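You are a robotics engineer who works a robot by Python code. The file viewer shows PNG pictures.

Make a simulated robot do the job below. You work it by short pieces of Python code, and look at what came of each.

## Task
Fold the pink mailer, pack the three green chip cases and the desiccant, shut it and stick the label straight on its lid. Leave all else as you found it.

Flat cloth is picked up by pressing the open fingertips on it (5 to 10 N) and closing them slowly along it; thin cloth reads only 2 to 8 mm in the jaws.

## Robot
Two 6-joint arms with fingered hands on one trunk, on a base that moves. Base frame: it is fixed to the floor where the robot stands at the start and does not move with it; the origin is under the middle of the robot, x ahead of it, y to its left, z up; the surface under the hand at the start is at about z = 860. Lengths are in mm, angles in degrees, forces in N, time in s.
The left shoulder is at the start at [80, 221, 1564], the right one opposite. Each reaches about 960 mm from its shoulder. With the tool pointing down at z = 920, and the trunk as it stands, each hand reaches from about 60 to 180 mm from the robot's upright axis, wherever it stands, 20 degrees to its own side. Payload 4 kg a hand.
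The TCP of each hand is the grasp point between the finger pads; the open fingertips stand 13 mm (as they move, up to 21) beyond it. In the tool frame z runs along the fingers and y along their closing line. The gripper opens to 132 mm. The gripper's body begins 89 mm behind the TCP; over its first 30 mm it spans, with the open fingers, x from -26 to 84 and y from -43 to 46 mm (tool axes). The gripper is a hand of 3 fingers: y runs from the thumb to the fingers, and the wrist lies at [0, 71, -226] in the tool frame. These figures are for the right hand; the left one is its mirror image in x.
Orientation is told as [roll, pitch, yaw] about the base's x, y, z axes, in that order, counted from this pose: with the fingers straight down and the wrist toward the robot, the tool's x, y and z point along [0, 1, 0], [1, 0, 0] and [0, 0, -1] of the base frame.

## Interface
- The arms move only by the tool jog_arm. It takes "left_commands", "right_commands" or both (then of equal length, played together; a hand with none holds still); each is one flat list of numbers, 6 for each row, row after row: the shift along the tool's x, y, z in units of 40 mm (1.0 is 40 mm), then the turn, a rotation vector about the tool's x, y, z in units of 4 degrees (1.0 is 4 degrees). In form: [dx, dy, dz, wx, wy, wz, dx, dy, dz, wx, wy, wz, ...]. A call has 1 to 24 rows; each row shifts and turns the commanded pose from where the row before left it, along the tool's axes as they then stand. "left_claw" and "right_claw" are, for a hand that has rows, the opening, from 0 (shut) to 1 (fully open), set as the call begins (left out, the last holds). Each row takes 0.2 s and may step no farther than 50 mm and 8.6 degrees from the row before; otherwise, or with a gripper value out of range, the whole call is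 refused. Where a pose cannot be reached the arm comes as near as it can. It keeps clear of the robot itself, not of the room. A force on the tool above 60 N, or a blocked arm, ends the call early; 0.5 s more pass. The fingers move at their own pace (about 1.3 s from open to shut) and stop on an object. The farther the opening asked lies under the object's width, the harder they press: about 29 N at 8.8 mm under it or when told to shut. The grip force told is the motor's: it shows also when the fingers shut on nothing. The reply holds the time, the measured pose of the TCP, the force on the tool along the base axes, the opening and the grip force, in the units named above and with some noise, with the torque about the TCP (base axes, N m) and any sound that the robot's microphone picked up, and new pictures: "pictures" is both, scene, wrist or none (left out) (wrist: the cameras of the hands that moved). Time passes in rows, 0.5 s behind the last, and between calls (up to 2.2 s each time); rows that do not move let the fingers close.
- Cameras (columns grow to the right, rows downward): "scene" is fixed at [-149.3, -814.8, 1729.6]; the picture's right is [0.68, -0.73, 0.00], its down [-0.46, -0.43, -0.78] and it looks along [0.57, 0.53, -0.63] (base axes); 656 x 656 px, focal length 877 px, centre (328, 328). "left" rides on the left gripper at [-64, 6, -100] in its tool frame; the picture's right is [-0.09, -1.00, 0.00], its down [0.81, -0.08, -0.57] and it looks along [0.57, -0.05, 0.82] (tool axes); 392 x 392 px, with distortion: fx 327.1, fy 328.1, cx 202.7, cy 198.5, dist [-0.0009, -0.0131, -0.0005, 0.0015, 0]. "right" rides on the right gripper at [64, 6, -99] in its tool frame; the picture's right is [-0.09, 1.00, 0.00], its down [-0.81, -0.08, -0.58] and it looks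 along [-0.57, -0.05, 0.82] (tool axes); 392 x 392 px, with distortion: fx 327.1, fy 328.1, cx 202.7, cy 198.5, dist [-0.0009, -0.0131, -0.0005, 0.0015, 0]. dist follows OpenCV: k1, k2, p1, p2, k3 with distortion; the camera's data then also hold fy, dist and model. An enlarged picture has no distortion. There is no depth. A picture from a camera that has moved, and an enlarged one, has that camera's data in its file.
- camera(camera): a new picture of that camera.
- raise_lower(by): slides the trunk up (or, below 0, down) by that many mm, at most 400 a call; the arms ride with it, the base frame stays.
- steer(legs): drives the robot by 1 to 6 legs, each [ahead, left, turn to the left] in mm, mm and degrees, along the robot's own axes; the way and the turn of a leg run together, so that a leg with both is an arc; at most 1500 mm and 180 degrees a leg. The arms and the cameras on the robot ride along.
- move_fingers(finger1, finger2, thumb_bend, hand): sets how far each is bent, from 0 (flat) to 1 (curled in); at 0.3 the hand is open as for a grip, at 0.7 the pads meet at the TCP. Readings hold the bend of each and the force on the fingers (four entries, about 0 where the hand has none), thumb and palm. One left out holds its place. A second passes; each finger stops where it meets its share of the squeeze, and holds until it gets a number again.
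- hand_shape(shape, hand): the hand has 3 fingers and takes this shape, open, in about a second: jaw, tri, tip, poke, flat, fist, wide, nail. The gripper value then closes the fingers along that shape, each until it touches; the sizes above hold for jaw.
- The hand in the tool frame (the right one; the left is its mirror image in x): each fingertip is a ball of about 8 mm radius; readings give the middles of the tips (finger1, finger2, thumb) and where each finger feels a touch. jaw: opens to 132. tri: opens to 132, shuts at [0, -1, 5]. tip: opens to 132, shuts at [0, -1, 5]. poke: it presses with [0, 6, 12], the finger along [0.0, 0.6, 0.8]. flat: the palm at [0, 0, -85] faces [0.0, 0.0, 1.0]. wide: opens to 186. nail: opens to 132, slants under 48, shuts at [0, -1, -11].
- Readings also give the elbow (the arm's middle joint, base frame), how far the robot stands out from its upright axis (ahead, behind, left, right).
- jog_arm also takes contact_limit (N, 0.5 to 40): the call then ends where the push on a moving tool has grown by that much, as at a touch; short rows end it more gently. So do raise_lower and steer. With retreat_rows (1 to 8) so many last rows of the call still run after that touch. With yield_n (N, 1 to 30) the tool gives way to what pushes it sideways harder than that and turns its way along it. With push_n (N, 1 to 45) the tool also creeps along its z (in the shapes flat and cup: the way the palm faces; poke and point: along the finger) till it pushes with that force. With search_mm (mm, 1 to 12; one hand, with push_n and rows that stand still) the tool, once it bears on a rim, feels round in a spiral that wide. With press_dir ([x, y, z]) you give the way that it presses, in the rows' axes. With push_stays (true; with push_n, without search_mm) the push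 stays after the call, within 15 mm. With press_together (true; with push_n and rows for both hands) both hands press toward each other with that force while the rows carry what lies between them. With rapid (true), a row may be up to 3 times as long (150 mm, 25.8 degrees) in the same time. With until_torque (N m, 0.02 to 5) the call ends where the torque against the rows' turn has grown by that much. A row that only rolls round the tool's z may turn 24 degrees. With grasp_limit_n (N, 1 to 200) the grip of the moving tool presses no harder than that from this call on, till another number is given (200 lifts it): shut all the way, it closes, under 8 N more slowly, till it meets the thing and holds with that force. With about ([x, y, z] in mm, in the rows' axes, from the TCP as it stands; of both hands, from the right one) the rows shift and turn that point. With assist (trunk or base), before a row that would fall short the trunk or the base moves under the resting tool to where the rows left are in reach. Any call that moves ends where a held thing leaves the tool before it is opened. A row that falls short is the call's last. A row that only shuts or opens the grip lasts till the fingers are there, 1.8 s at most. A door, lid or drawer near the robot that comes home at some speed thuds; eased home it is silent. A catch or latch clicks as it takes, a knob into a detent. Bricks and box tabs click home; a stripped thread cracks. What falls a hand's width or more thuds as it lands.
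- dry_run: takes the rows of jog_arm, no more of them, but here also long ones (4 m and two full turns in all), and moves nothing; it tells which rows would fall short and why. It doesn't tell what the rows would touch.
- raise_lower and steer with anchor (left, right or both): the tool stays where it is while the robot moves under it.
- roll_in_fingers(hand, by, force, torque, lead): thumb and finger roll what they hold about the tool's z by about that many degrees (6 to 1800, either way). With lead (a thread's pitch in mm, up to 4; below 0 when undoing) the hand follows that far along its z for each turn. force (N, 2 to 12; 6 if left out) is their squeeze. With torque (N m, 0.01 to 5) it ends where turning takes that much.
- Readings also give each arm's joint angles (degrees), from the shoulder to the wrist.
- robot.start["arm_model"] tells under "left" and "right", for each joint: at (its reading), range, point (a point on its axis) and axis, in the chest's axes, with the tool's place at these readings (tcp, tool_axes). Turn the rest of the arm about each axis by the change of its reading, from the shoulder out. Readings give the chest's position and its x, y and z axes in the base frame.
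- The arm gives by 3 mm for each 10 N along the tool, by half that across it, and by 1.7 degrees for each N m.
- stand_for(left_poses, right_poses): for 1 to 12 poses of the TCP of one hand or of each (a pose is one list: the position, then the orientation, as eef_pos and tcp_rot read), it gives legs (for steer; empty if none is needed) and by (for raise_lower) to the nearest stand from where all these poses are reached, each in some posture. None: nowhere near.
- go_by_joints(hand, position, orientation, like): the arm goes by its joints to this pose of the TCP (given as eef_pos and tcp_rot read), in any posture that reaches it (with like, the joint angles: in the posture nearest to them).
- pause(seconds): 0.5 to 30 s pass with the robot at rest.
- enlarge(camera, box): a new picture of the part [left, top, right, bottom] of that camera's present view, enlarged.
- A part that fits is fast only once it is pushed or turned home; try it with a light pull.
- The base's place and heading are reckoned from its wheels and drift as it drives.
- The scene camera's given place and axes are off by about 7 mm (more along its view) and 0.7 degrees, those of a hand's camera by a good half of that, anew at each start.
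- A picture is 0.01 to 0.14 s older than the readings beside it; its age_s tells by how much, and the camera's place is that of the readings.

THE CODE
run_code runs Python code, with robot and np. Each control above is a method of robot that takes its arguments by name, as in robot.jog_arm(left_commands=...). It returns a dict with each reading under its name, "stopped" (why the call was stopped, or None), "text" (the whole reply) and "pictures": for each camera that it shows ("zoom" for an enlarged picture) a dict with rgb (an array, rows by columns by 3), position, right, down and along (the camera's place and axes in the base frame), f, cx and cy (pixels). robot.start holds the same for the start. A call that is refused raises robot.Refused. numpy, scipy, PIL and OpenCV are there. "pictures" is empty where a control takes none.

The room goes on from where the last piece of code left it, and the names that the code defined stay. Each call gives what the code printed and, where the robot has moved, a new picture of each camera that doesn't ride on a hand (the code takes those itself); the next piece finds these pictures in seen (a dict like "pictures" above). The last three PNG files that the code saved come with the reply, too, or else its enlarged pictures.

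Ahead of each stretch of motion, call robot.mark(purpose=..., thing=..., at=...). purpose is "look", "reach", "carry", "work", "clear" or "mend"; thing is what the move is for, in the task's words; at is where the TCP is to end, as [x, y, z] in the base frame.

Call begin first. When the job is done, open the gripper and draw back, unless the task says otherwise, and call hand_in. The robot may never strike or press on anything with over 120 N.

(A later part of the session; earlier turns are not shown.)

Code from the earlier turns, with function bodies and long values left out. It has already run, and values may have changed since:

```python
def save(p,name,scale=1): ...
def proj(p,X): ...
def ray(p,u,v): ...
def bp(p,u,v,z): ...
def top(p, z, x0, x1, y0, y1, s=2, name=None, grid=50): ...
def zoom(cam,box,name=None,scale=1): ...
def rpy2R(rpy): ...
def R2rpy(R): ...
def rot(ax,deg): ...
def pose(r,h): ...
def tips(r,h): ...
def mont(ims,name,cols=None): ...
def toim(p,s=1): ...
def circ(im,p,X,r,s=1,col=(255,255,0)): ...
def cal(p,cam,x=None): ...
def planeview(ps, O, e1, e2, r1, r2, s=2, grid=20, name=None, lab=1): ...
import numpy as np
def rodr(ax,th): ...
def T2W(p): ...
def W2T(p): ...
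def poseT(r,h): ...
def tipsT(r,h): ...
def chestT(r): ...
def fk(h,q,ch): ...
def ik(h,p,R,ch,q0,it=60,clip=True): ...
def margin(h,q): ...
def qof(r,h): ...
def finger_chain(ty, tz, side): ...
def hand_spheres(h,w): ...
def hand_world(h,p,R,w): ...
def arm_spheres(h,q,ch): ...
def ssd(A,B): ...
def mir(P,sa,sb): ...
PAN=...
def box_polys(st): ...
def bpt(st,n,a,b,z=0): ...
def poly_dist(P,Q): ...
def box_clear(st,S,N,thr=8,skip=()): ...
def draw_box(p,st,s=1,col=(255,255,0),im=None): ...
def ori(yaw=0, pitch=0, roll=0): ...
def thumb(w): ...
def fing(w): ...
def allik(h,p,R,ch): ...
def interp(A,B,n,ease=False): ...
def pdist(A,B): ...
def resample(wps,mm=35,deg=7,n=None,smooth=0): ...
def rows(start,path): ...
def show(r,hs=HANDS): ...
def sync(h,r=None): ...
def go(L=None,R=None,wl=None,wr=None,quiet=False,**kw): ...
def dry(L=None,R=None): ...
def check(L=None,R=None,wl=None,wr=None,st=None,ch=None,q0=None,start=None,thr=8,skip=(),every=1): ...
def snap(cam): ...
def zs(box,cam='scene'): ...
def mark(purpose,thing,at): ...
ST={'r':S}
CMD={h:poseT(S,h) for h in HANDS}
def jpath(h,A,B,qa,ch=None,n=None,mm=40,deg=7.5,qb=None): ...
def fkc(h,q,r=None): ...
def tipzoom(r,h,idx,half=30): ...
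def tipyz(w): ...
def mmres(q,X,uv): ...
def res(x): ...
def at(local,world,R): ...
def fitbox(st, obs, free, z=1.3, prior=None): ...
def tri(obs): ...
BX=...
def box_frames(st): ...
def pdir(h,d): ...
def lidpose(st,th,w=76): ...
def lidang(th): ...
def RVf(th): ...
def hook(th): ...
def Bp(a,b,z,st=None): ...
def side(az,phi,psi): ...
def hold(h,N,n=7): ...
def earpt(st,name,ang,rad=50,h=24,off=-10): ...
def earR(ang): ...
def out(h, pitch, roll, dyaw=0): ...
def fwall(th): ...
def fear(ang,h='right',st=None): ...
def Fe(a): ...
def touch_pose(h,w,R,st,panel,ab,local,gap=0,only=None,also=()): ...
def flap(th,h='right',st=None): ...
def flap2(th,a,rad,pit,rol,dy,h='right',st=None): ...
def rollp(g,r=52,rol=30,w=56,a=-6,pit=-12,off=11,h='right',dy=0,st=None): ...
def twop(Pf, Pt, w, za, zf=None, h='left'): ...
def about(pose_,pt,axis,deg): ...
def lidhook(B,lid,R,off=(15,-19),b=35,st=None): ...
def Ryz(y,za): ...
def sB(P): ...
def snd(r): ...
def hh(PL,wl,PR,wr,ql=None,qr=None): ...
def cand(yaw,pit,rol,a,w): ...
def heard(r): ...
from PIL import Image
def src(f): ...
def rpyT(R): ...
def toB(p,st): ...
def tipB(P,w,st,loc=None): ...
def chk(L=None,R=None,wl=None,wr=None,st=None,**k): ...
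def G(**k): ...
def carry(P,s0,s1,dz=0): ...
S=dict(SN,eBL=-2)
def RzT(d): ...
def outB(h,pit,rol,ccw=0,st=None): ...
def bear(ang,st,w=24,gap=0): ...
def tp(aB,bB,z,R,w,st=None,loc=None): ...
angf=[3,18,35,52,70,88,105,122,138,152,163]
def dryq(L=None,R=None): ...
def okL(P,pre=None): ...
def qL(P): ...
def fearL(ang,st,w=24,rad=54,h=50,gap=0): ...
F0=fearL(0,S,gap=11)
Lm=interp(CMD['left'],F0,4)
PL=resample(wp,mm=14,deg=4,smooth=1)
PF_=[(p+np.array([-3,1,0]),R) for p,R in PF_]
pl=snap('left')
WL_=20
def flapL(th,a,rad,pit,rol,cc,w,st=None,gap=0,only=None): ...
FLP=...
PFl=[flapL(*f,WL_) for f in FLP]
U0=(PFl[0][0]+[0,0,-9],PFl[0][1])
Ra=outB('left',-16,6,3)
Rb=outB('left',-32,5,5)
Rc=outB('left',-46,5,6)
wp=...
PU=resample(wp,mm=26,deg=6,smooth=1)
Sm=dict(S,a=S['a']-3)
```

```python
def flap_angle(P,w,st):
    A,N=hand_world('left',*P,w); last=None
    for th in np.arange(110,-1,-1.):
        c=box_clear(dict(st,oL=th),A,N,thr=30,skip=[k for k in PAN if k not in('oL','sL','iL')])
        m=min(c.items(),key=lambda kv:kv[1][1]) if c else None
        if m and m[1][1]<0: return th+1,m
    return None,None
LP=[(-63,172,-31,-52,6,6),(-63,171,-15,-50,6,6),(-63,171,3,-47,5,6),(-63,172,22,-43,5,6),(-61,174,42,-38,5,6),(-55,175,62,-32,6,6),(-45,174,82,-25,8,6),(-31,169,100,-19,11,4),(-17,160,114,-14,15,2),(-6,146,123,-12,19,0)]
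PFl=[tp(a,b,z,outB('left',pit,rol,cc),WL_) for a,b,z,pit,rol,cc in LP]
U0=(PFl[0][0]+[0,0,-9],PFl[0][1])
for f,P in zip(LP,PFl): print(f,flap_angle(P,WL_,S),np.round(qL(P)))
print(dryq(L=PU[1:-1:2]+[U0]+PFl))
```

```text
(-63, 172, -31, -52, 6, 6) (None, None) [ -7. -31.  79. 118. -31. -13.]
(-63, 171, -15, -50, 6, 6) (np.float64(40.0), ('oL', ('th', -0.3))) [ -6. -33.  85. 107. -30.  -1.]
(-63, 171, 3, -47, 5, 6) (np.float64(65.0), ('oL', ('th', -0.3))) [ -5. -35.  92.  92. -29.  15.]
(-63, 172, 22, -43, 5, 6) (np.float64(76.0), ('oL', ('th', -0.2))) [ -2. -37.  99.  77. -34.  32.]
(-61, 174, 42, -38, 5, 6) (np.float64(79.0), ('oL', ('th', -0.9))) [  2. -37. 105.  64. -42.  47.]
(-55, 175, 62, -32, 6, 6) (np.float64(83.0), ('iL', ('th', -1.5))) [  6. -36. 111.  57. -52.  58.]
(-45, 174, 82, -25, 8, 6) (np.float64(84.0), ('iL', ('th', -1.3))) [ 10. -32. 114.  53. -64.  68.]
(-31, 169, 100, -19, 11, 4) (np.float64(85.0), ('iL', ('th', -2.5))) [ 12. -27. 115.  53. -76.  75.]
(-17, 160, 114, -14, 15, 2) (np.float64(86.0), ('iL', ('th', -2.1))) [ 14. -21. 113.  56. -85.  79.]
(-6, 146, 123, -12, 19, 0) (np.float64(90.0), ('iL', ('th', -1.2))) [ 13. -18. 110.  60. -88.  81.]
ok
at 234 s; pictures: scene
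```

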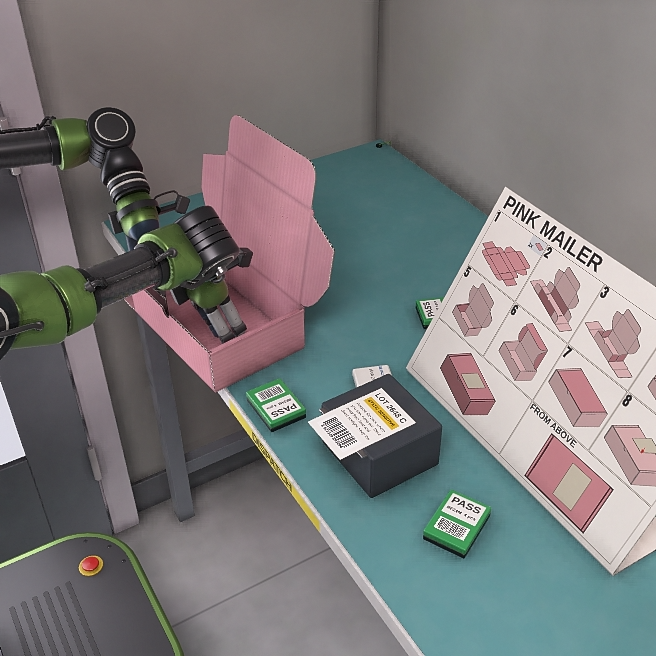

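```python
def flap_contact(P,w,st):
    A,N=hand_world('left',*P,w); N=np.array(N)
    Bq=np.array([toB(x[:3],st) for x in A]); rad=A[:,3]
    for th in np.arange(110,-1,-.5):
        e=np.array([np.cos(np.radians(th)),np.sin(np.radians(th))]); n=np.array([-e[1],e[0]])
        d=Bq[:,1:]-[123.5,1.3]; u=d@e; v=d@n
        half=np.where(u<74,80.5,76); da=np.clip(np.abs(Bq[:,0])-half,0,None); du=np.clip(u-152.5,0,None)+np.clip(-u,0,None)
        dist=np.sqrt(da**2+du**2+v**2)-rad-1.3
        i=np.argmin(dist)
        if dist[i]<0: return th,str(N[i]),round(u[i]),round(Bq[i,0])
    return None
LP=[(-58,230,-34,-56,-5,6),(-58,229,-16,-56,-5,6),(-58,225,3,-54,-3,6),(-58,218,22,-51,-1,6),(-57,208,43,-45,1,6),(-53,197,64,-37,3,6),(-44,185,85,-28,6,6),(-31,172,103,-20,10,4),(-17,159,115,-15,15,2),(-6,146,123,-12,19,0)]
PFl=[tp(a,b,z,outB('left',pit,rol,cc),WL_) for a,b,z,pit,rol,cc in LP]
U0=(PFl[0][0]+[0,0,-8],PFl[0][1])
for f,P in zip(LP,PFl): print(f,flap_contact(P,WL_,S),np.round(qL(P)))
print(dryq(L=PU[1:-1:2]+[U0]+PFl))
```

```text
(-58, 230, -34, -56, -5, 6) (np.float64(1.0), 'f1', 158, -81) [ 21. -32.  79.  90. -44. -13.]
(-58, 229, -16, -56, -5, 6) (np.float64(8.0), 'f1', 158, -81) [ 20. -34.  84.  88. -43.  -8.]
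(-58, 225, 3, -54, -3, 6) (np.float64(21.5), 'th', 77, -84) [ 20. -36.  90.  83. -44.   0.]
(-58, 218, 22, -51, -1, 6) (np.float64(38.0), 'th', 80, -83) [ 17. -37.  96.  78. -44.  11.]
(-57, 208, 43, -45, 1, 6) (np.float64(57.0), 'th', 90, -83) [ 14. -39. 104.  68. -46.  29.]
(-53, 197, 64, -37, 3, 6) (np.float64(72.0), 'th', 110, -78) [ 11. -38. 111.  58. -51.  49.]
(-44, 185, 85, -28, 6, 6) (np.float64(79.5), 'th', 132, -64) [ 11. -34. 115.  52. -62.  65.]
(-31, 172, 103, -20, 10, 4) (np.float64(84.0), 'th', 152, -46) [ 12. -28. 116.  52. -75.  74.]
(-17, 159, 115, -15, 15, 2) (np.float64(86.0), 'th', 154, -26) [ 13. -22. 113.  56. -84.  78.]
(-6, 146, 123, -12, 19, 0) (np.float64(89.0), 'th', 155, -12) [ 13. -18. 110.  60. -88.  81.]
left hand would fall short: row 7, 8, 9, 10, 11 (row 7: the arm would meet the robot's body; short by 13.0 mm and 3.0 degrees; another posture of the
at 234 s; pictures: scene
```

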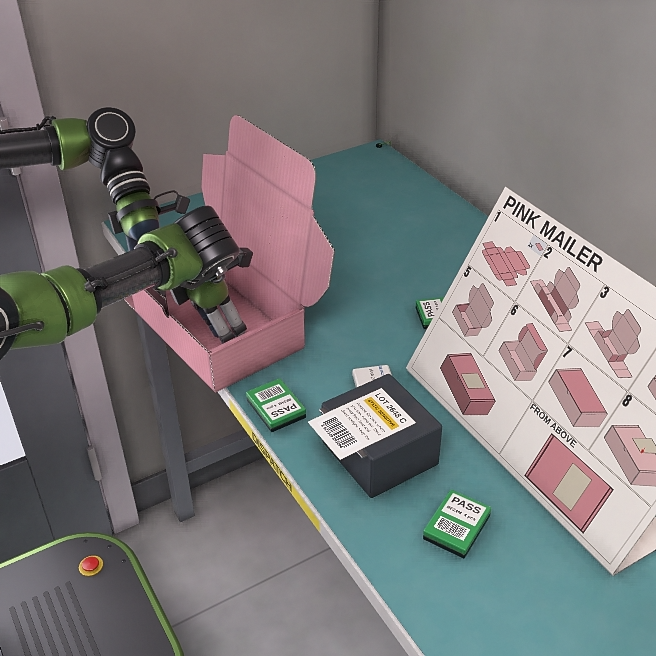

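```python
LP=[(-58,214,-35,-56,-7,6),(-58,214,-17,-56,-7,6),(-58,212,1,-54,-6,6),(-58,208,20,-51,-4,6),(-57,202,41,-45,-2,6),(-53,194,62,-37,1,6),(-44,184,83,-28,4,6),(-31,172,101,-20,9,4),(-17,159,114,-15,14,2),(-6,146,123,-12,18,0)]
PFl=[tp(a,b,z,outB('left',pit,rol,cc),WL_) for a,b,z,pit,rol,cc in LP]
U0=(PFl[0][0]+[0,0,-8],PFl[0][1])
for f,P in zip(LP,PFl): print(f,flap_contact(P,WL_,S),np.round(qL(P)))
Ra=outB('left',-16,5,3); Rb=outB('left',-32,0,5); Rc=outB('left',-48,-4,6)
wp=[CMD['left'],fearL(135,S),fearL(108,S),tp(-34,148,52,outB('left',-10,8,1),WL_),tp(-72,176,50,Ra,WL_),tp(-106,196,26,Rb,WL_),tp(-106,208,-20,Rc,WL_),(U0[0]+[-22,0,-2],U0[1]),U0]
PU=resample(wp,mm=26,deg=6,smooth=1)
check(L=PU,wl=WL_,wr=30,st=Sm,thr=10,skip=('base',))
print(dryq(L=PU+PFl[:24-len(PU)])); print(dryq(L=PU[1:-1:2]+[U0]+PFl))
```

```text
(-58, 214, -35, -56, -7, 6) (np.float64(2.5), 'f1', 141, -80) [  2. -32.  80. 103. -29. -15.]
(-58, 214, -17, -56, -7, 6) (np.float64(9.5), 'f1', 142, -80) [  2. -34.  85.  98. -28.  -9.]
(-58, 212, 1, -54, -6, 6) (np.float64(28.0), 'th', 60, -88) [  3. -36.  91.  89. -29.   3.]
(-58, 208, 20, -51, -4, 6) (np.float64(46.0), 'th', 68, -87) [  4. -38.  97.  79. -32.  16.]
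(-57, 202, 41, -45, -2, 6) (np.float64(60.0), 'th', 83, -83) [  4. -39. 104.  65. -37.  36.]
(-53, 194, 62, -37, 1, 6) (np.float64(74.0), 'th', 106, -78) [  6. -38. 111.  55. -48.  53.]
(-44, 184, 83, -28, 4, 6) (np.float64(80.5), 'th', 129, -63) [  8. -34. 115.  49. -60.  68.]
(-31, 172, 101, -20, 9, 4) (np.float64(84.0), 'th', 150, -46) [ 11. -28. 116.  51. -74.  75.]
(-17, 159, 114, -15, 14, 2) (np.float64(86.0), 'th', 152, -26) [ 13. -22. 113.  55. -83.  79.]
(-6, 146, 123, -12, 18, 0) (np.float64(89.5), 'th', 155, -12) [ 13. -18. 110.  59. -88.  81.]
 0 | l [-146  -25   51] q[ -1 -12  96  53 -85  84] l{eFL: (f1tip, -6.6), eBL: (f1tip, 9.1)} | r [-113 -175    9] q[-18  -8  89  39 -67  86] tab-6 
 1 | l [-142   -1   51] q[  2 -13  98  51 -85  83] l{eFL: (thtip, -3.0)} 
 2 | l [-148   16   52] q[  5 -16 101  50 -82  81] l{eFL: (th, -7.7)} 
 3 | l [-161   30   53] q[  6 -21 105  49 -77  80] l{eFL: (th, 3.4)} 
 4 | l [-183   42   53] q[  8 -26 108  48 -74  76] 
 5 | l [-202   52   50] q[ 10 -31 110  48 -70  71] 
 6 | l [-215   58   43] q[ 10 -35 110  49 -63  64] 
 7 | l [-227   63   35] q[ 10 -38 109  52 -55  56] 
 8 | l [-237   68   25] q[  9 -41 106  57 -48  46] 
 9 | l [-238   72    9] q[  8 -41 101  65 -41  34] 
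10 | l [-238   76   -6] q[  6 -40  94  77 -34  18] dq15 
11 | l [-233   81  -22] q[  4 -37  87  92 -31   0] dq19 
12 | l [-216   88  -39] q[  5 -33  78 104 -31 -18] dq18 
13 | l [-192   89  -39] q[  4 -31  77 104 -30 -17] l{iL: (f1, 0.4)} 
ok
ok
at 234 s; pictures: scene
```

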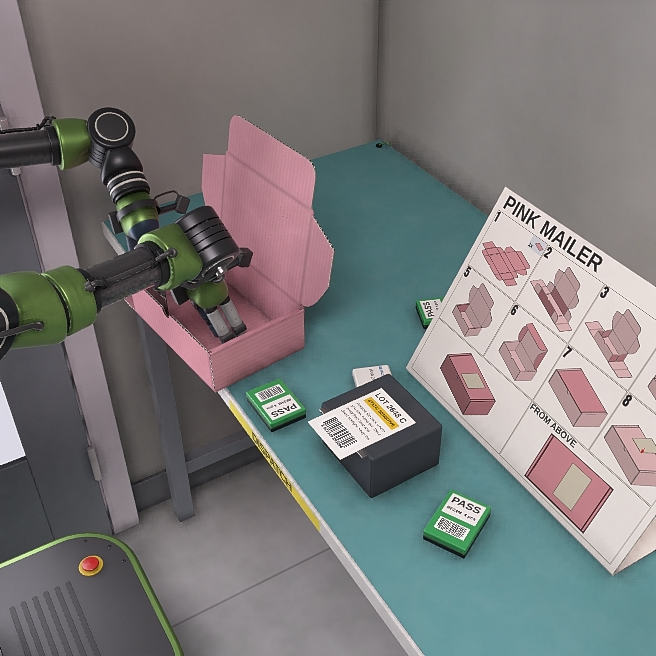

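```python
U0=(PFl[0][0]+[0,0,-14],PFl[0][1])
wp[-2]=(U0[0]+[-24,0,0],U0[1]); wp[-1]=U0
PU=resample(wp,mm=26,deg=6,smooth=1)
t=dryq(L=PU); print(t)
if t=='ok':
    mark('reach','pink mailer (left flap)',U0[0])
    r=G(L=PU,wl=WL_)
    z1=zs([70,200,270,400])
    pl=snap('left')
    mont([draw_box(pl,S,2),Image.fromarray(pl['rgb']).resize((784,784))],'w.png'); mont([draw_box(z1,S,1),z1],'z1.png')
```

```text
ok
t 237.5 stopped: None {}
  left p [-196.9   85.6  -43.8] rpy [-56.   -6.6 101.7] dcmd [-4.8 -3.4  0.7] [-0.4 -0.1 -0.3] F [0. 0. 0.] M [0.   0.   0.01] w 20.5 gf 0.0 ff [0.1, 0.0, 0.1, 0.1, 0.1, 0.1] q [  2. -31.  76. 108. -30. -21.]
  right p [-112.1 -176.3   16.5] rpy [ 12.   -2.  -84.1] dcmd [ 0.8 -1.   7.4] [-0.6 -0.4 -0.1] F [-1.  -6.3 25.7] M [-0.32  0.25  0.05] w 28.8 gf 0.2 ff [0.0, 17.5, 0.2, 0.0, 8.1, 0.0] q [-18.  -9.  91.  38. -67.  87.]
  extra {'right_still pressing with': 26, 'right_touch': [None, [-15.8, 19.9, 11.4], [-5.5, -17.0, 12.0]], "left joints allow a turn about the tool's z of": [310.0, -30.0]}
at 238 s; pictures: scene, w.png, z1.png
```

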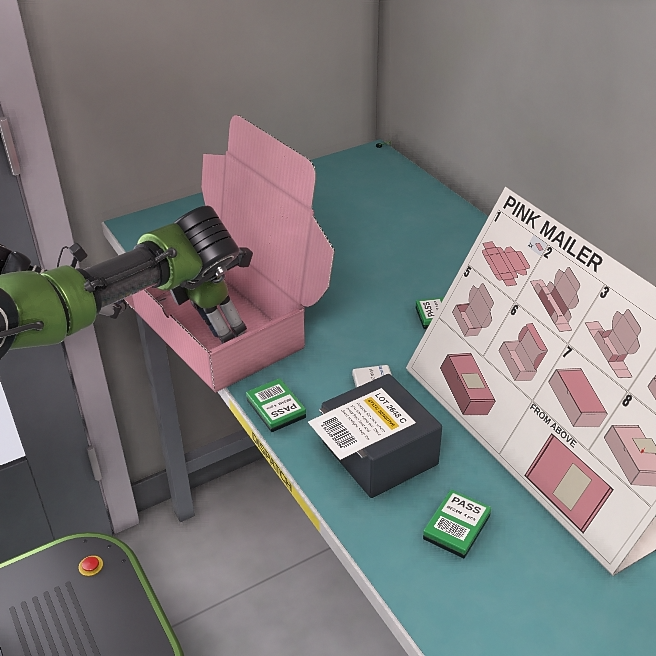

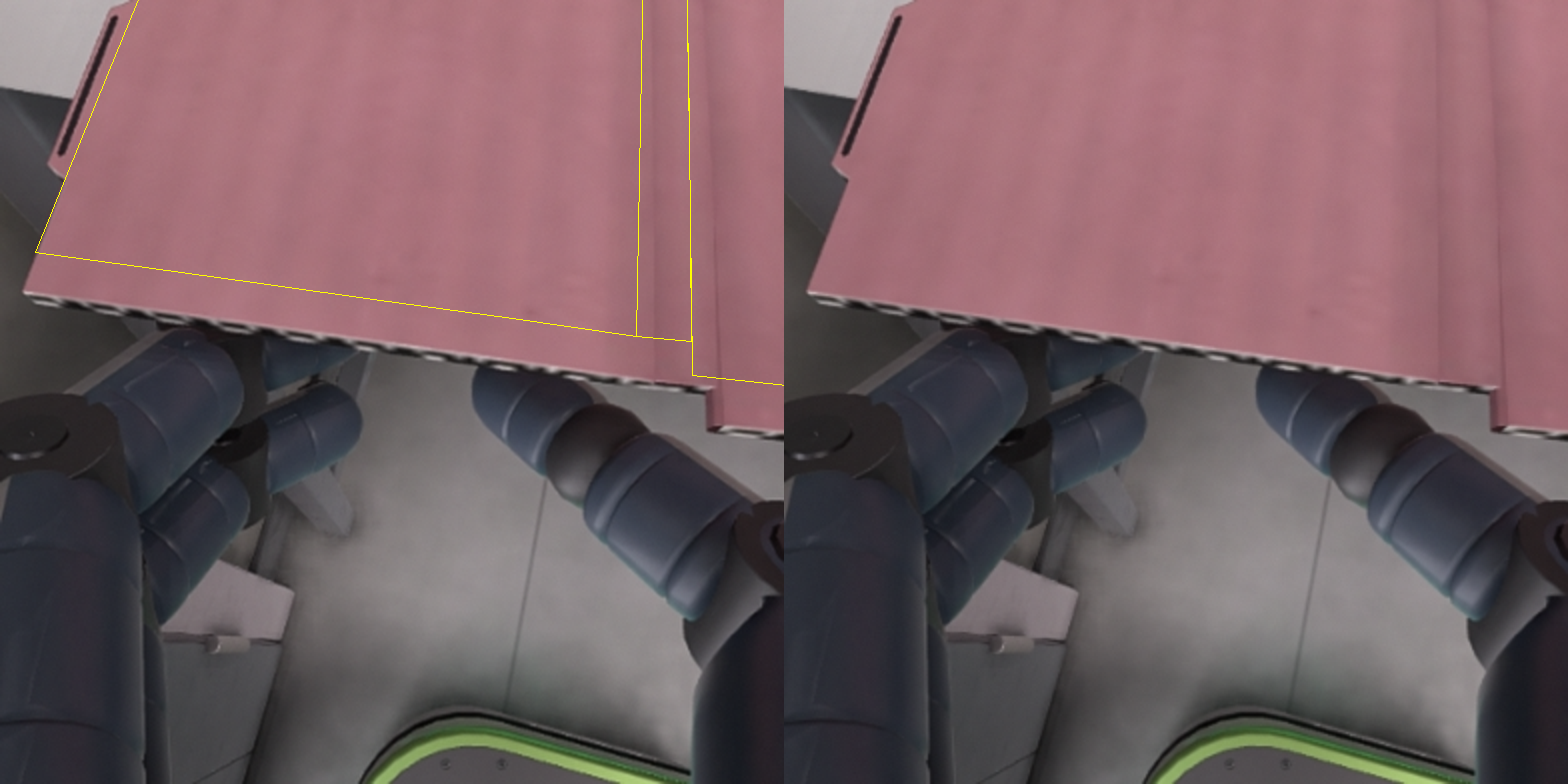

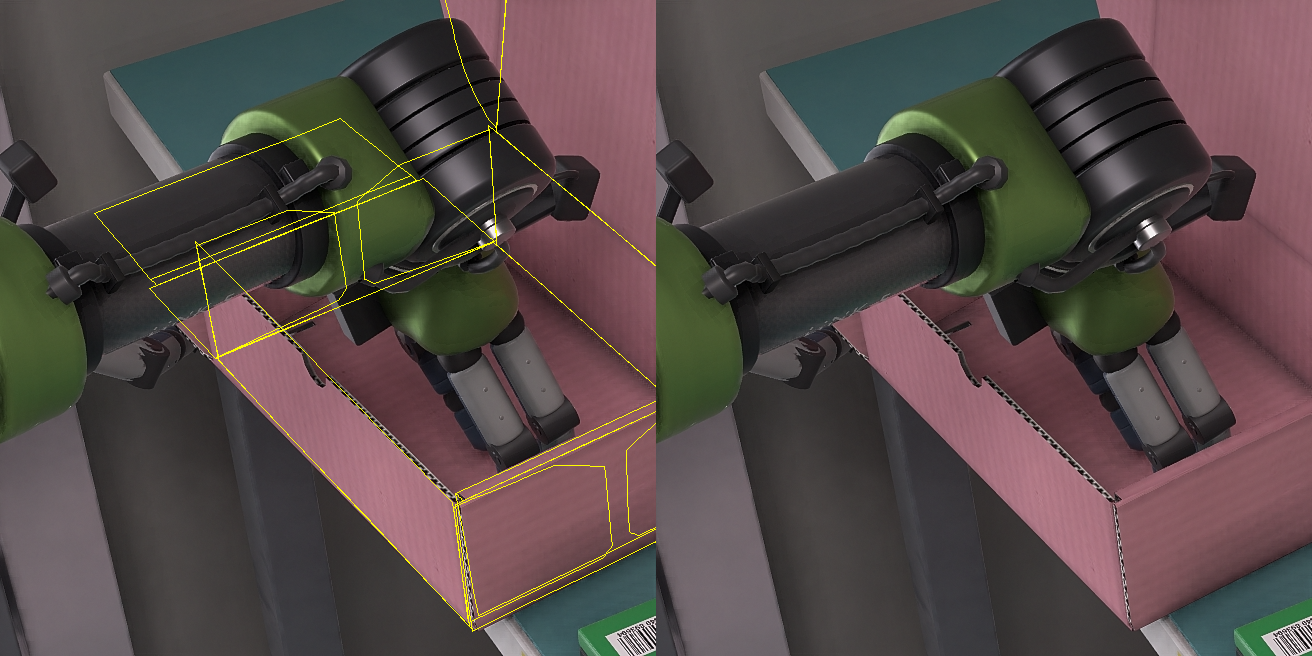

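```python
zt=zs([0,0,110,110],'left'); zu=zs([10,50,60,100],'left')
mont([zt,zu],'z.png')
Image.open('z.png').resize((1568,784),Image.LANCZOS).save('z.png')
for u,v in [(25,82),(32.5,89),(12,146),(31,76),(57,9),(53,4)]:
    p=bp(pl,u,v,860+2.6); print((u,v),toB(W2T(p),S))
```

```text
(25, 82) [-61.3 277.8   2.6]
(32.5, 89) [-63.3 275.1   2.6]
(12, 146) [-79.9 274.5   2.6]
(31, 76) [-59.3 276.9   2.6]
(57, 9) [-35.2 277.4   2.6]
(53, 4) [-33.4 279.3   2.6]
at 238 s; pictures: z.png
```

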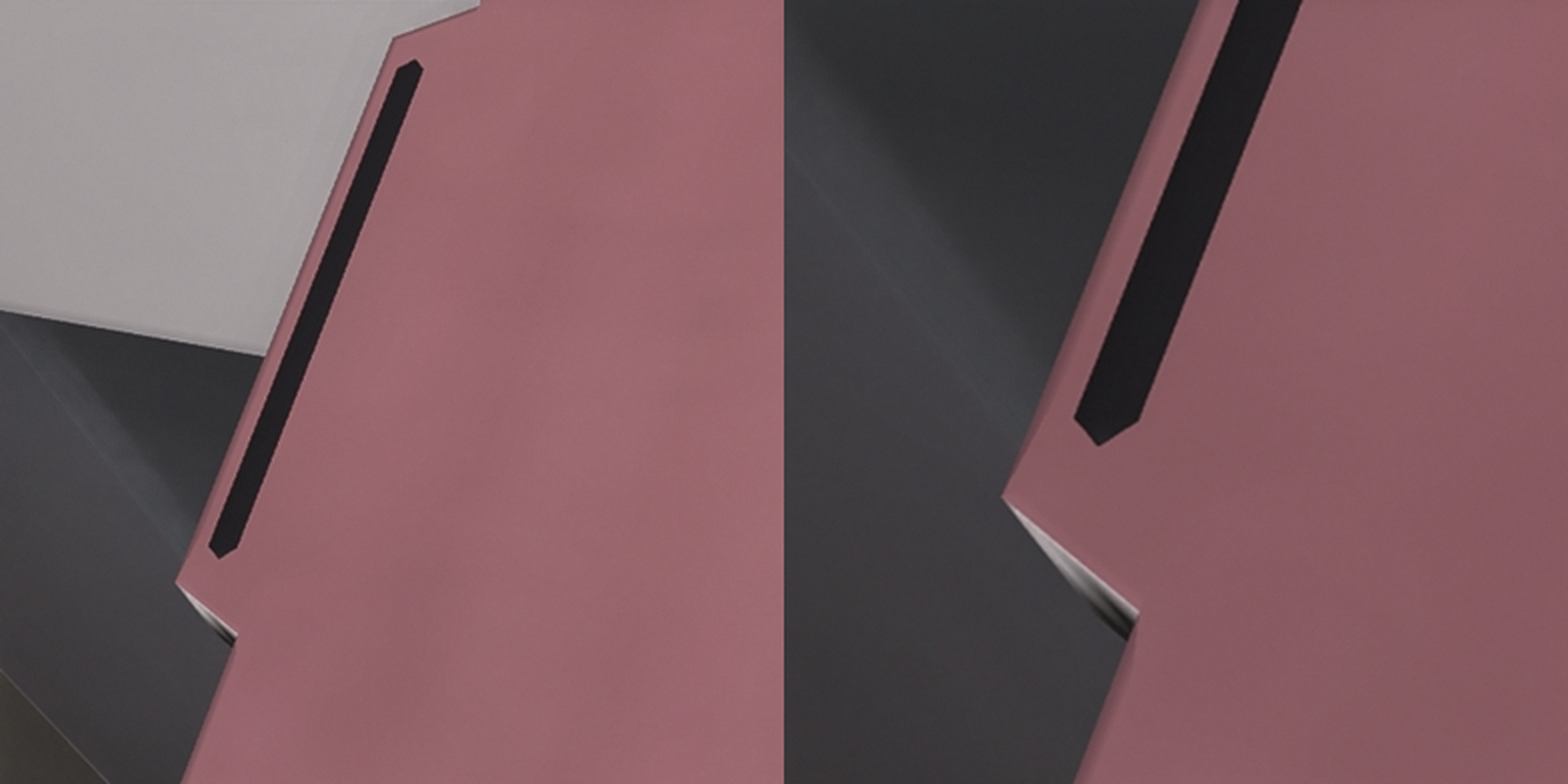

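```python
sync('left')
PL=[(p+np.array([-3,-1,0]),R) for p,R in PFl]
PL=resample([CMD['left']]+PL,mm=17,deg=5)
t=dryq(L=PL); print(t,len(PL))
if t=='ok':
    mark('work','pink mailer (left flap)',PL[-1][0])
    r=G(L=PL,wl=WL_)
    S['oL']=88; S['eFL']=90; S['eBL']=90
    z1=zs([90,170,290,370])
    pl=snap('left'); pr=snap('right')
    mont([draw_box(pl,S,2),Image.fromarray(pl['rgb']).resize((784,784))],'w.png'); mont([draw_box(z1,S,1),z1],'z1.png')
```

```text
ok 14
t 240.9 stopped: None {}
  left p [-129.2   30.7  118.9] rpy [-11.8  18.1  96. ] dcmd [ 2.9  3.4 -2. ] [-0.1  0.2 -0. ] F [-0.4  0.5  0.5] M [-0.02  0.   -0.01] w 18.5 gf 0.0 ff [0.0, 0.0, 0.0, 0.1, 0.6, 0.1] q [ 13. -18. 110.  59. -88.  81.]
  right p [-111.7 -174.6   17.3] rpy [ 11.9  -2.  -84.2] dcmd [1.2 0.6 8.2] [-0.6 -0.3 -0.2] F [-0.5 -5.5 25.7] M [-0.31  0.2  -0.01] w 28.7 gf 1.1 ff [0.1, 16.6, 0.0, 0.0, 9.0, 0.0] q [-18.  -9.  91.  38. -67.  87.]
  extra {'left_touch': [None, None, [1.1, -46.4, -19.7]], 'right_still pressing with': 26, 'right_touch': [None, [-15.2, 19.9, 11.6], [-4.6, -16.3, 11.5]], "left joints allow a turn about the tool's z of": [50.0, -70.0]}
at 241 s; pictures: scene, w.png, z1.png
```

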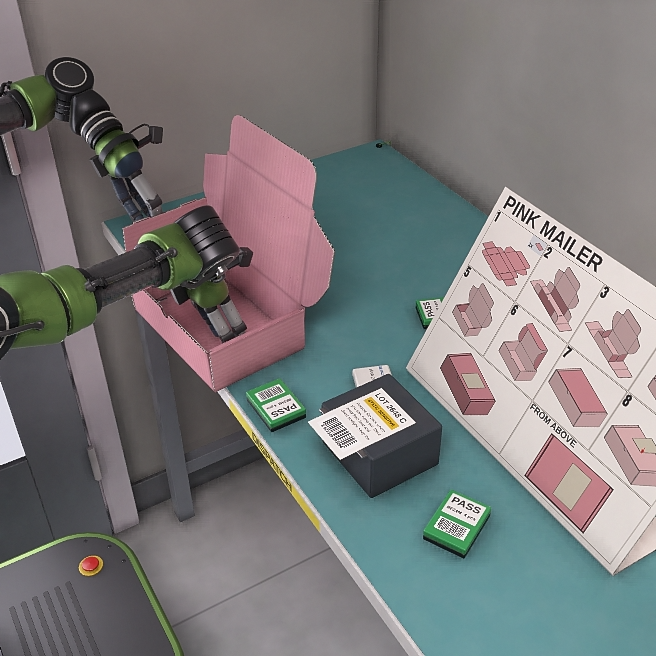

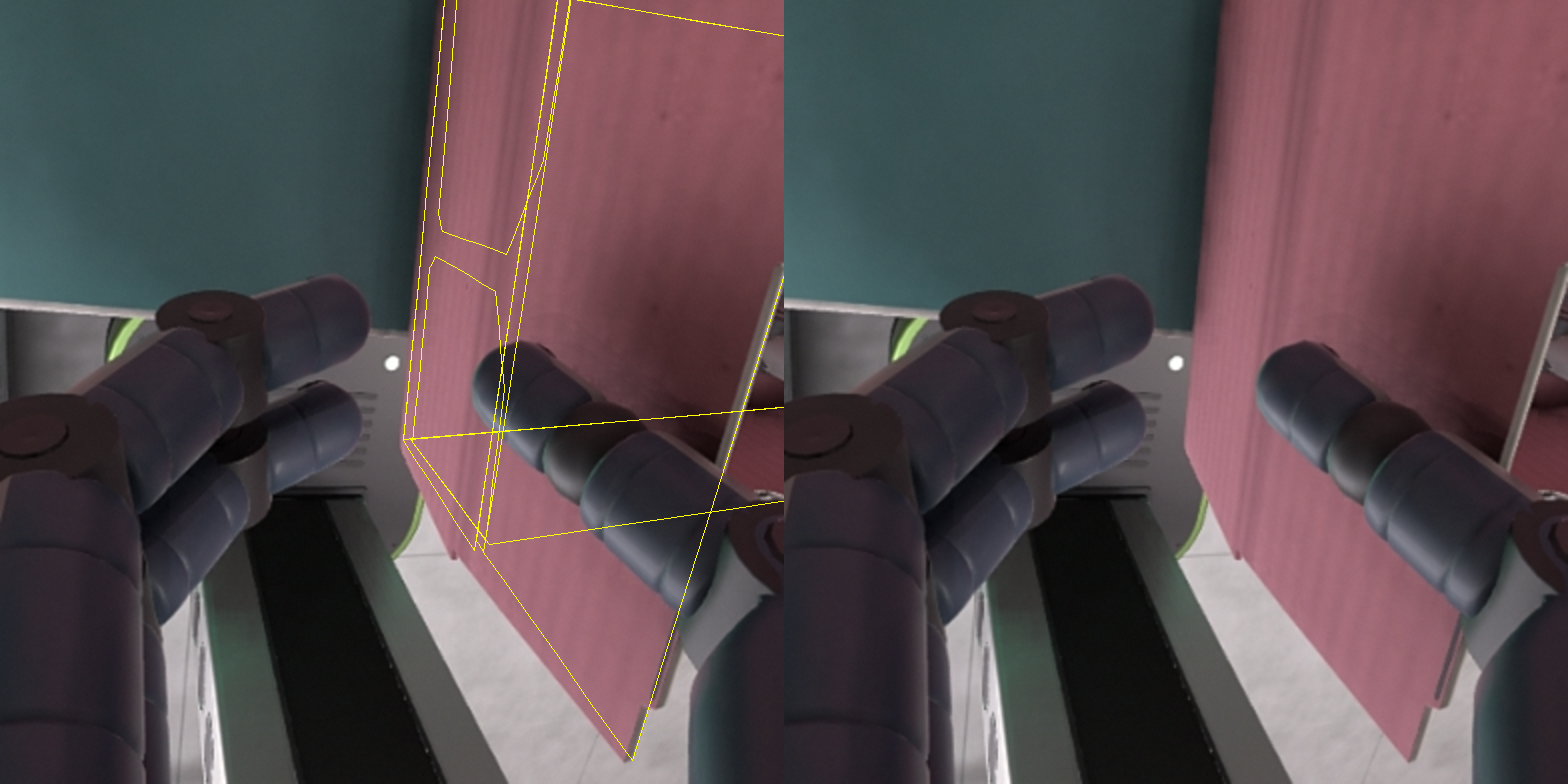

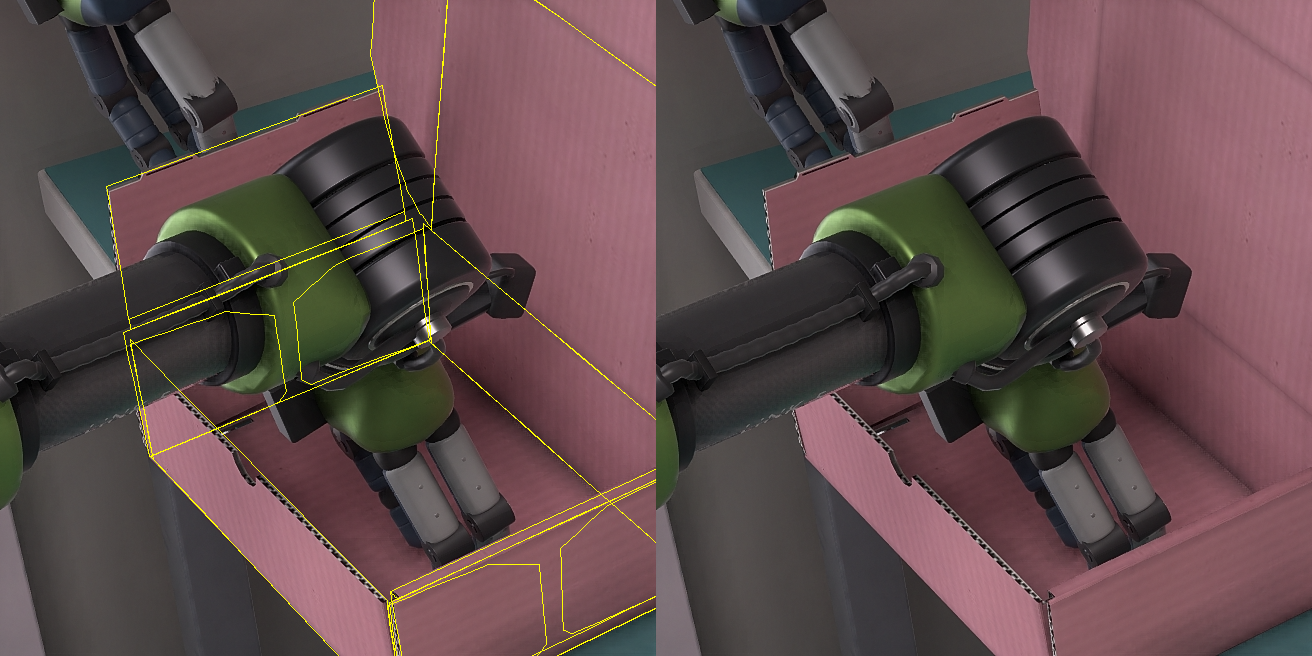

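```python
S['a']-=2; S['F']=88.5; BX.update({k:S[k] for k in ('a','b','yaw')})
def rollL(g,r=52,rol=28,w=56,a=-4,pit=-10,off=11,st=None):
    G_=np.radians(g); s=-2-r*np.sin(G_)+off*np.cos(G_); z=77+r*np.cos(G_)+off*np.sin(G_)
    return tp(a,123.5+s,z,outB('left',pit,rol,0,st),w,st)
sync('left')
gs=[6,18,30,42,54,66,78,90,102,114,126]
rols=[22,26,28,29,29,29,29,29,29,29,27]
rs=np.interp(gs,[0,90,126],[52,51,48.5])
PL=[rollL(g,r_,ro) for g,r_,ro in zip(gs,rs,rols)]
PL=[interp(CMD['left'],PL[0],2)[0]]+PL
sts=[dict(S,oL=90)]+[dict(S,oL=90,sL=g/2,iL=g/2) for g in gs]
check(L=PL,R=[poseT(ST['r'],'right')]*len(PL),wl=[38]+[56]*len(gs),wr=29,st=sts,thr=10,skip=('base',))
print(dryq(L=PL))
A,N=hand_world('right',*poseT(ST['r'],'right'),29)
for g in (45,70,90,110,130): print(g,box_clear(dict(S,oL=90,sL=g/2,iL=g/2),A,N,thr=40,skip=[k for k in PAN if k!='iL']))
```

```text
0 | l [-129   28  119] q[ 14 -16 108  61 -90  81] l{iL: (th, -4.1)} | r [-112 -175   17] q[-19  -8  91  38 -68  88] tab2 
 1 | l [-129   26  120] q[ 15 -16 107  63 -91  81] l{iL: (th, -3.0)} | r [-112 -175   17] q[-19  -8  91  38 -68  88] tab2 
 2 | l [-127   14  117] q[ 15 -15 105  67 -90  80] l{iL: (thtip, -1.0)} | r [-112 -175   17] q[-19  -8  91  38 -68  88] tab2 
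 3 | l [-126    3  113] q[ 14 -15 103  69 -89  79] l{iL: (thtip, -1.1)} | r [-112 -175   17] q[-19  -8  91  38 -68  88] tab2 
 4 | l [-125   -7  108] q[ 12 -15 102  70 -87  78] l{iL: (thtip, -1.1)} | r [-112 -175   17] q[-19  -8  91  38 -68  88] tab2 
 5 | l [-124  -16  102] q[ 10 -15 100  70 -85  78] l{iL: (thtip, -1.1)} | r [-112 -175   17] q[-19  -8  91  38 -68  88] tab2 
 6 | l [-123  -23   94] q[  9 -15  99  70 -83  77] l{oL: (f2tip, 8.0), sL: (f2tip, 8.8), iL: (thtip, -1.1)} | r [-112 -175   17] q[-19  -8  91  38 -68  88] tab2 
 7 | l [-123  -28   84] q[  8 -15  97  70 -81  76] l{eFL: (f2tip, 5.7), eBL: (f1tip, 8.3), oL: (f2tip, 2.7), sL: (f1tip, 8.5), iL: (thtip, -1.1)} | r [-112 -175   17] q[-19  -8  91  38 -68  88] tab2 
 8 | l [-123  -32   74] q[  7 -14  95  71 -80  75] l{eFL: (f2tip, 2.4), eBL: (f1tip, 4.4), oL: (f2tip, -0.6), iL: (thtip, -1.1)} | r [-112 -175   17] q[-19  -8  91  38 -68  88] tab2 
 9 | l [-123  -32   63] q[  7 -14  93  71 -79  73] l{eFL: (f2tip, 2.0), eBL: (f1tip, 4.1), oL: (f2tip, -1.0), iL: (thtip, -1.2)} | r [-112 -175   17] q[-19  -8  91  38 -68  88] tab2 
10 | l [-123  -30   53] q[  7 -13  90  71 -79  71] l{eFL: (f2tip, 3.9), eBL: (f1tip, 5.9), oL: (f2tip, 0.9), iL: (thtip, -1.3)} | r [-112 -175   17] q[-19  -8  91  38 -68  88] tab2 
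11 | l [-123  -26   44] q[  7 -13  90  69 -78  71] l{eFL: (f2tip, 9.0), oL: (f2tip, 6.0), iL: (thtip, -1.4)} | r [-112 -175   17] q[-19  -8  91  38 -68  88] tab2 
ok
45 {}
70 {'iL': ('th', 39.4)}
90 {'iL': ('th', 25.9)}
110 {'iL': ('th', 26.0)}
130 {}
at 241 s; pictures: scene
```

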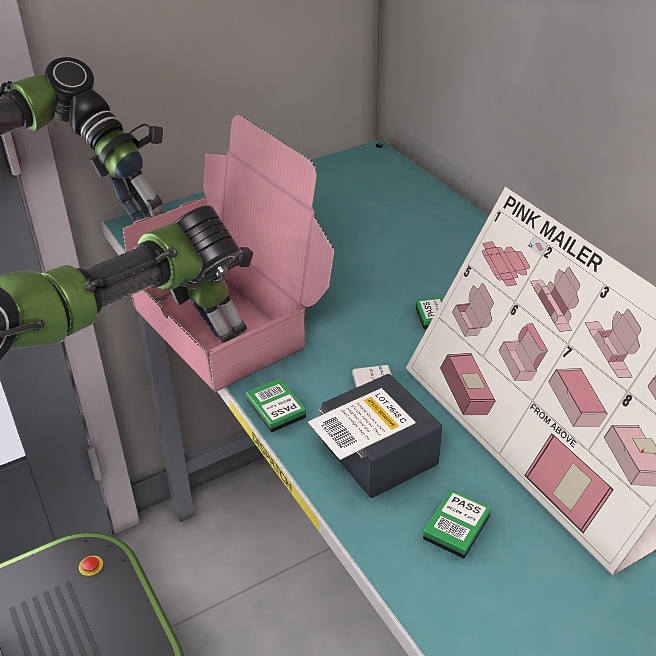

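```python
PL[-1]=(PL[-1][0]+RzT(S['yaw'])@[0,3,0],PL[-1][1])
PL[-2]=(PL[-2][0]+RzT(S['yaw'])@[0,1.5,0],PL[-2][1])
mark('work','pink mailer (roll left inner wall)',PL[-1][0])
r=G(L=PL,wl=56)
S.update(oL=90,sL=63,iL=63)
z1=zs([110,190,290,370])
pl=snap('left'); pr=snap('right')
mont([draw_box(pl,S,2),Image.fromarray(pl['rgb']).resize((784,784))],'w.png'); mont([draw_box(z1,S,1),z1],'z1.png')
print(toB(poseT(r,'left')[0],S))
```

```text
t 243.9 stopped: None {}
  left p [-123.6  -24.6   45.4] rpy [-10.4  27.   96. ] dcmd [-0.1 -1.7  1.2] [ 0.  -0.4  0.2] F [ 1.7 -2.9  2.2] M [-0.03  0.01 -0.01] w 58.2 gf 0.1 ff [0.1, 0.0, 0.0, 0.0, 3.2, 0.1] q [  8. -14.  91.  70. -78.  70.]
  right p [-111.7 -174.8   17.3] rpy [ 12.   -1.9 -84.2] dcmd [1.2 0.5 8.2] [-0.5 -0.4 -0.2] F [-2.2 -4.8 26.2] M [-0.28  0.25  0.03] w 28.8 gf 0.6 ff [0.0, 16.9, 0.0, 0.0, 9.2, 0.1] q [-18.  -9.  91.  38. -67.  87.]
  extra {'left_touch': [None, None, [0.6, -33.6, 7.9]], 'right_still pressing with': 26, 'right_touch': [None, [-16.5, 19.7, 10.7], [-5.3, -17.8, 12.3]], "left joints allow a turn about the tool's z of": [260.0, -70.0]}
[ -4.9 111.6  45.4]
at 244 s; pictures: scene, w.png, z1.png
```

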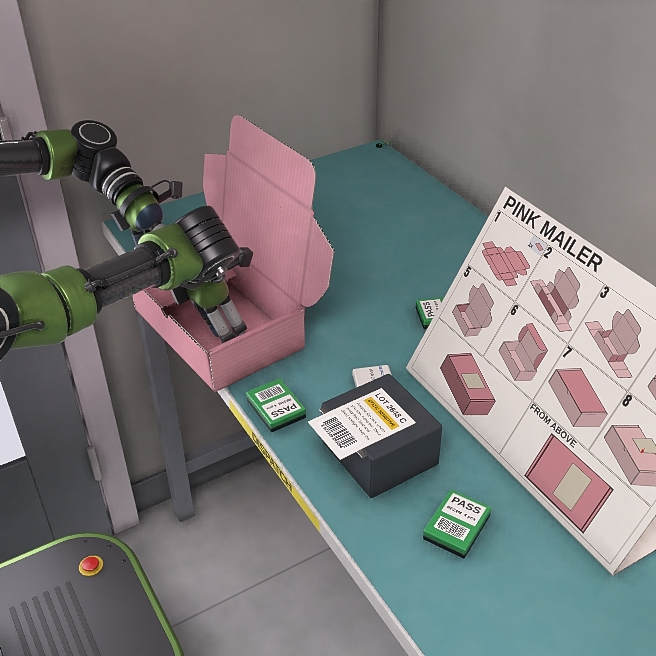

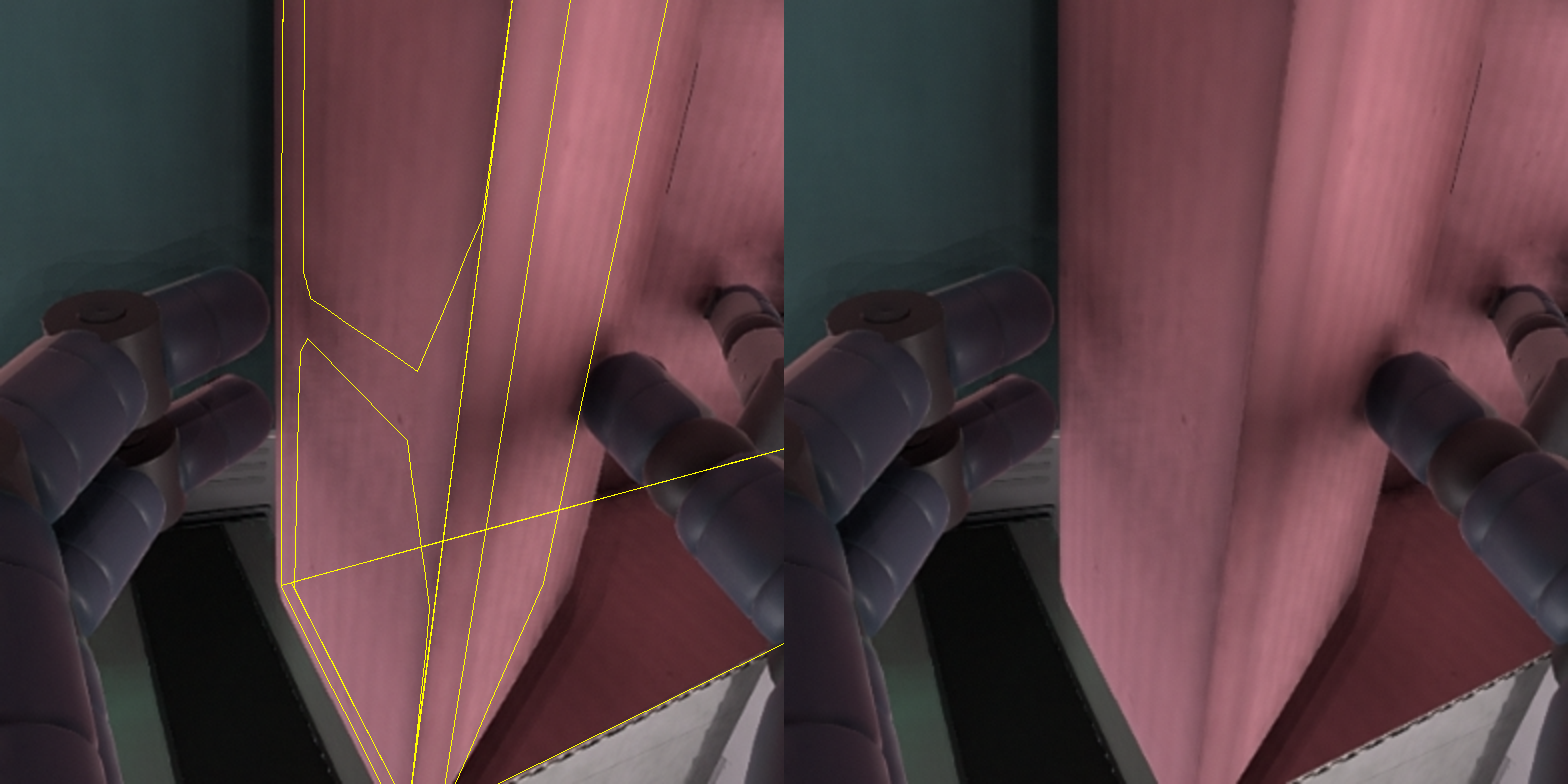

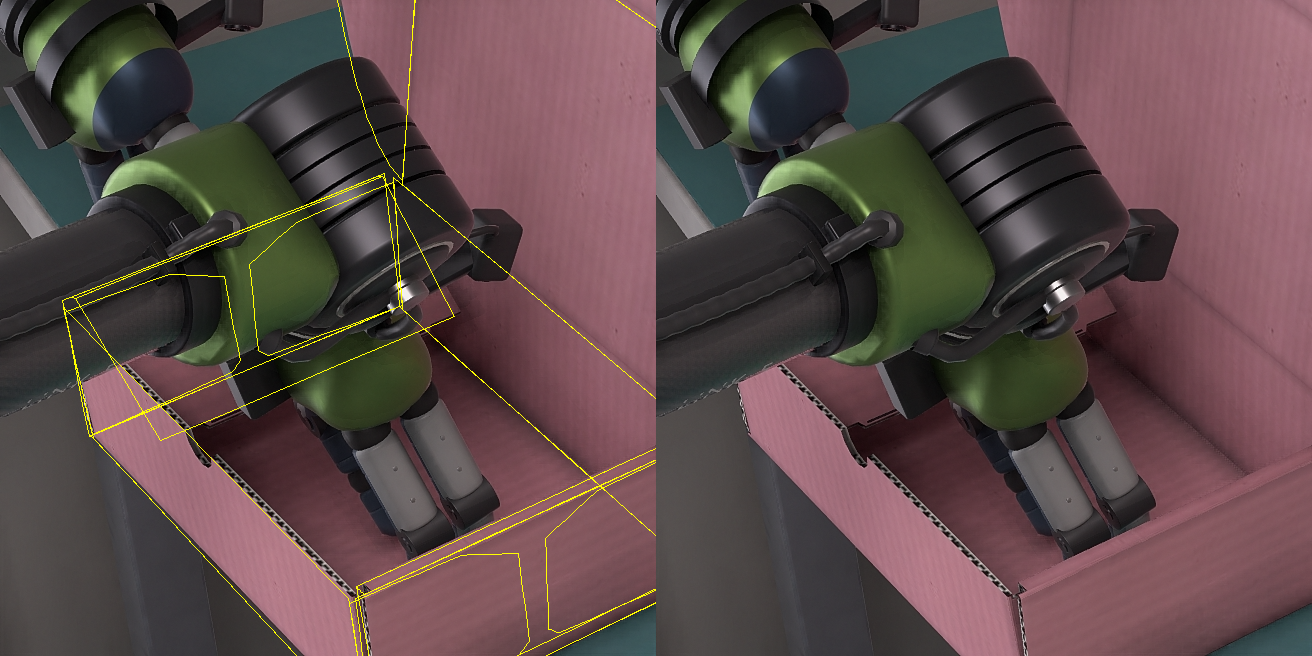

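```python
sync('left')
Q1=(Bp(-3,123.5-9,21.5,S),outB('left',-8,5))
PL=interp(CMD['left'],Q1,5)
check(L=PL,wl=[40,30,30,30,30],wr=29,st=dict(S,sL=75,iL=80),thr=8)
t=dryq(L=PL); print(t)
mark('work','pink mailer (squeeze left wall)',Q1[0])
r=G(L=PL,wl=30)
S.update(sL=72,iL=85)
z1=zs([130,230,270,370])
pl=snap('left')
mont([draw_box(pl,S,2),Image.fromarray(pl['rgb']).resize((784,784))],'w.png'); mont([draw_box(z1,S,1),z1],'z1.png')
print(toB(poseT(r,'left')[0],S),[toB(x,S) for x in tipsT(r,'left')])
```

```text
0 | l [-123  -24   41] q[  5 -14  92  65 -76  74] l{eFL: (f2tip, 5.1), eBL: (f1tip, 6.7), oL: (f2tip, 2.1)} | r [-113 -175    9] q[-18  -8  89  39 -67  86] tab-6 r{base: (f2tip, -8.8)} 
 1 | l [-123  -23   36] q[  2 -14  93  60 -74  77] l{eFL: (f2tip, 2.2), eBL: (f1tip, 3.5), oL: (f2tip, -0.8), iL: (thtip, 0.6)} r{base: (f2tip, -8.8)} 
 2 | l [-123  -23   31] q[ -1 -13  93  56 -72  80] l{eFL: (f2tip, 3.8), eBL: (f1tip, 4.8), oL: (f2tip, 0.8), iL: (thtip, -2.6)} r{base: (f2tip, -8.8)} 
 3 | l [-122  -22   26] q[ -4 -13  94  51 -70  84] tab8 l{eFL: (f2tip, 5.3), eBL: (f1tip, 5.9), oL: (f2tip, 2.3), iL: (thtip, -5.8)} r{base: (f2tip, -8.8)} 
 4 | l [-122  -21   21] q[ -7 -12  94  45 -69  88] tab5 l{base: (f2tip, 7.9), eFL: (f2tip, 6.6), eBL: (f1tip, 6.9), oL: (f2tip, 3.6), iL: (thtip, -9.2)} r{base: (f2tip, -8.8)} 
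ok
t 245.6 stopped: None {}
  left p [-119.7  -23.6   20.2] rpy [-7.7  4.9 96.1] dcmd [ 2.2 -2.1 -1.3] [0.1 0.3 0.1] F [ 0.2 -2.5  0.7] M [-0.03  0.02 -0.01] w 31.8 gf 9.3 ff [1.3, 1.3, 0.1, 0.0, 5.0, 0.0] q [ -7. -12.  94.  45. -69.  89.]
  right p [-111.7 -174.7   17.4] rpy [ 12.   -1.9 -84.2] dcmd [1.2 0.6 8.3] [-0.5 -0.4 -0.2] F [-1.  -4.8 25.9] M [-0.28  0.24  0.01] w 28.8 gf 0.4 ff [0.1, 16.6, 0.1, 0.0, 9.0, 0.0] q [-18.  -9.  91.  38. -67.  87.]
  extra {'left_touch': [[-11.1, 12.4, 4.1], [11.2, 12.3, 4.1], [0.4, -16.0, 2.7]], 'right_still pressing with': 26, 'right_touch': [None, [-16.1, 20.3, 10.9], [-4.1, -18.7, 11.7]], "left joints allow a turn about the tool's z of": [290.0, -60.0]}
[ -1.  112.2  20.2] [array([ 11.3, 131.4,  15.6]), array([-12.5, 130.2,  13. ]), array([-0.9, 88.9, 19.2])]
at 246 s; pictures: scene, w.png, z1.png
```

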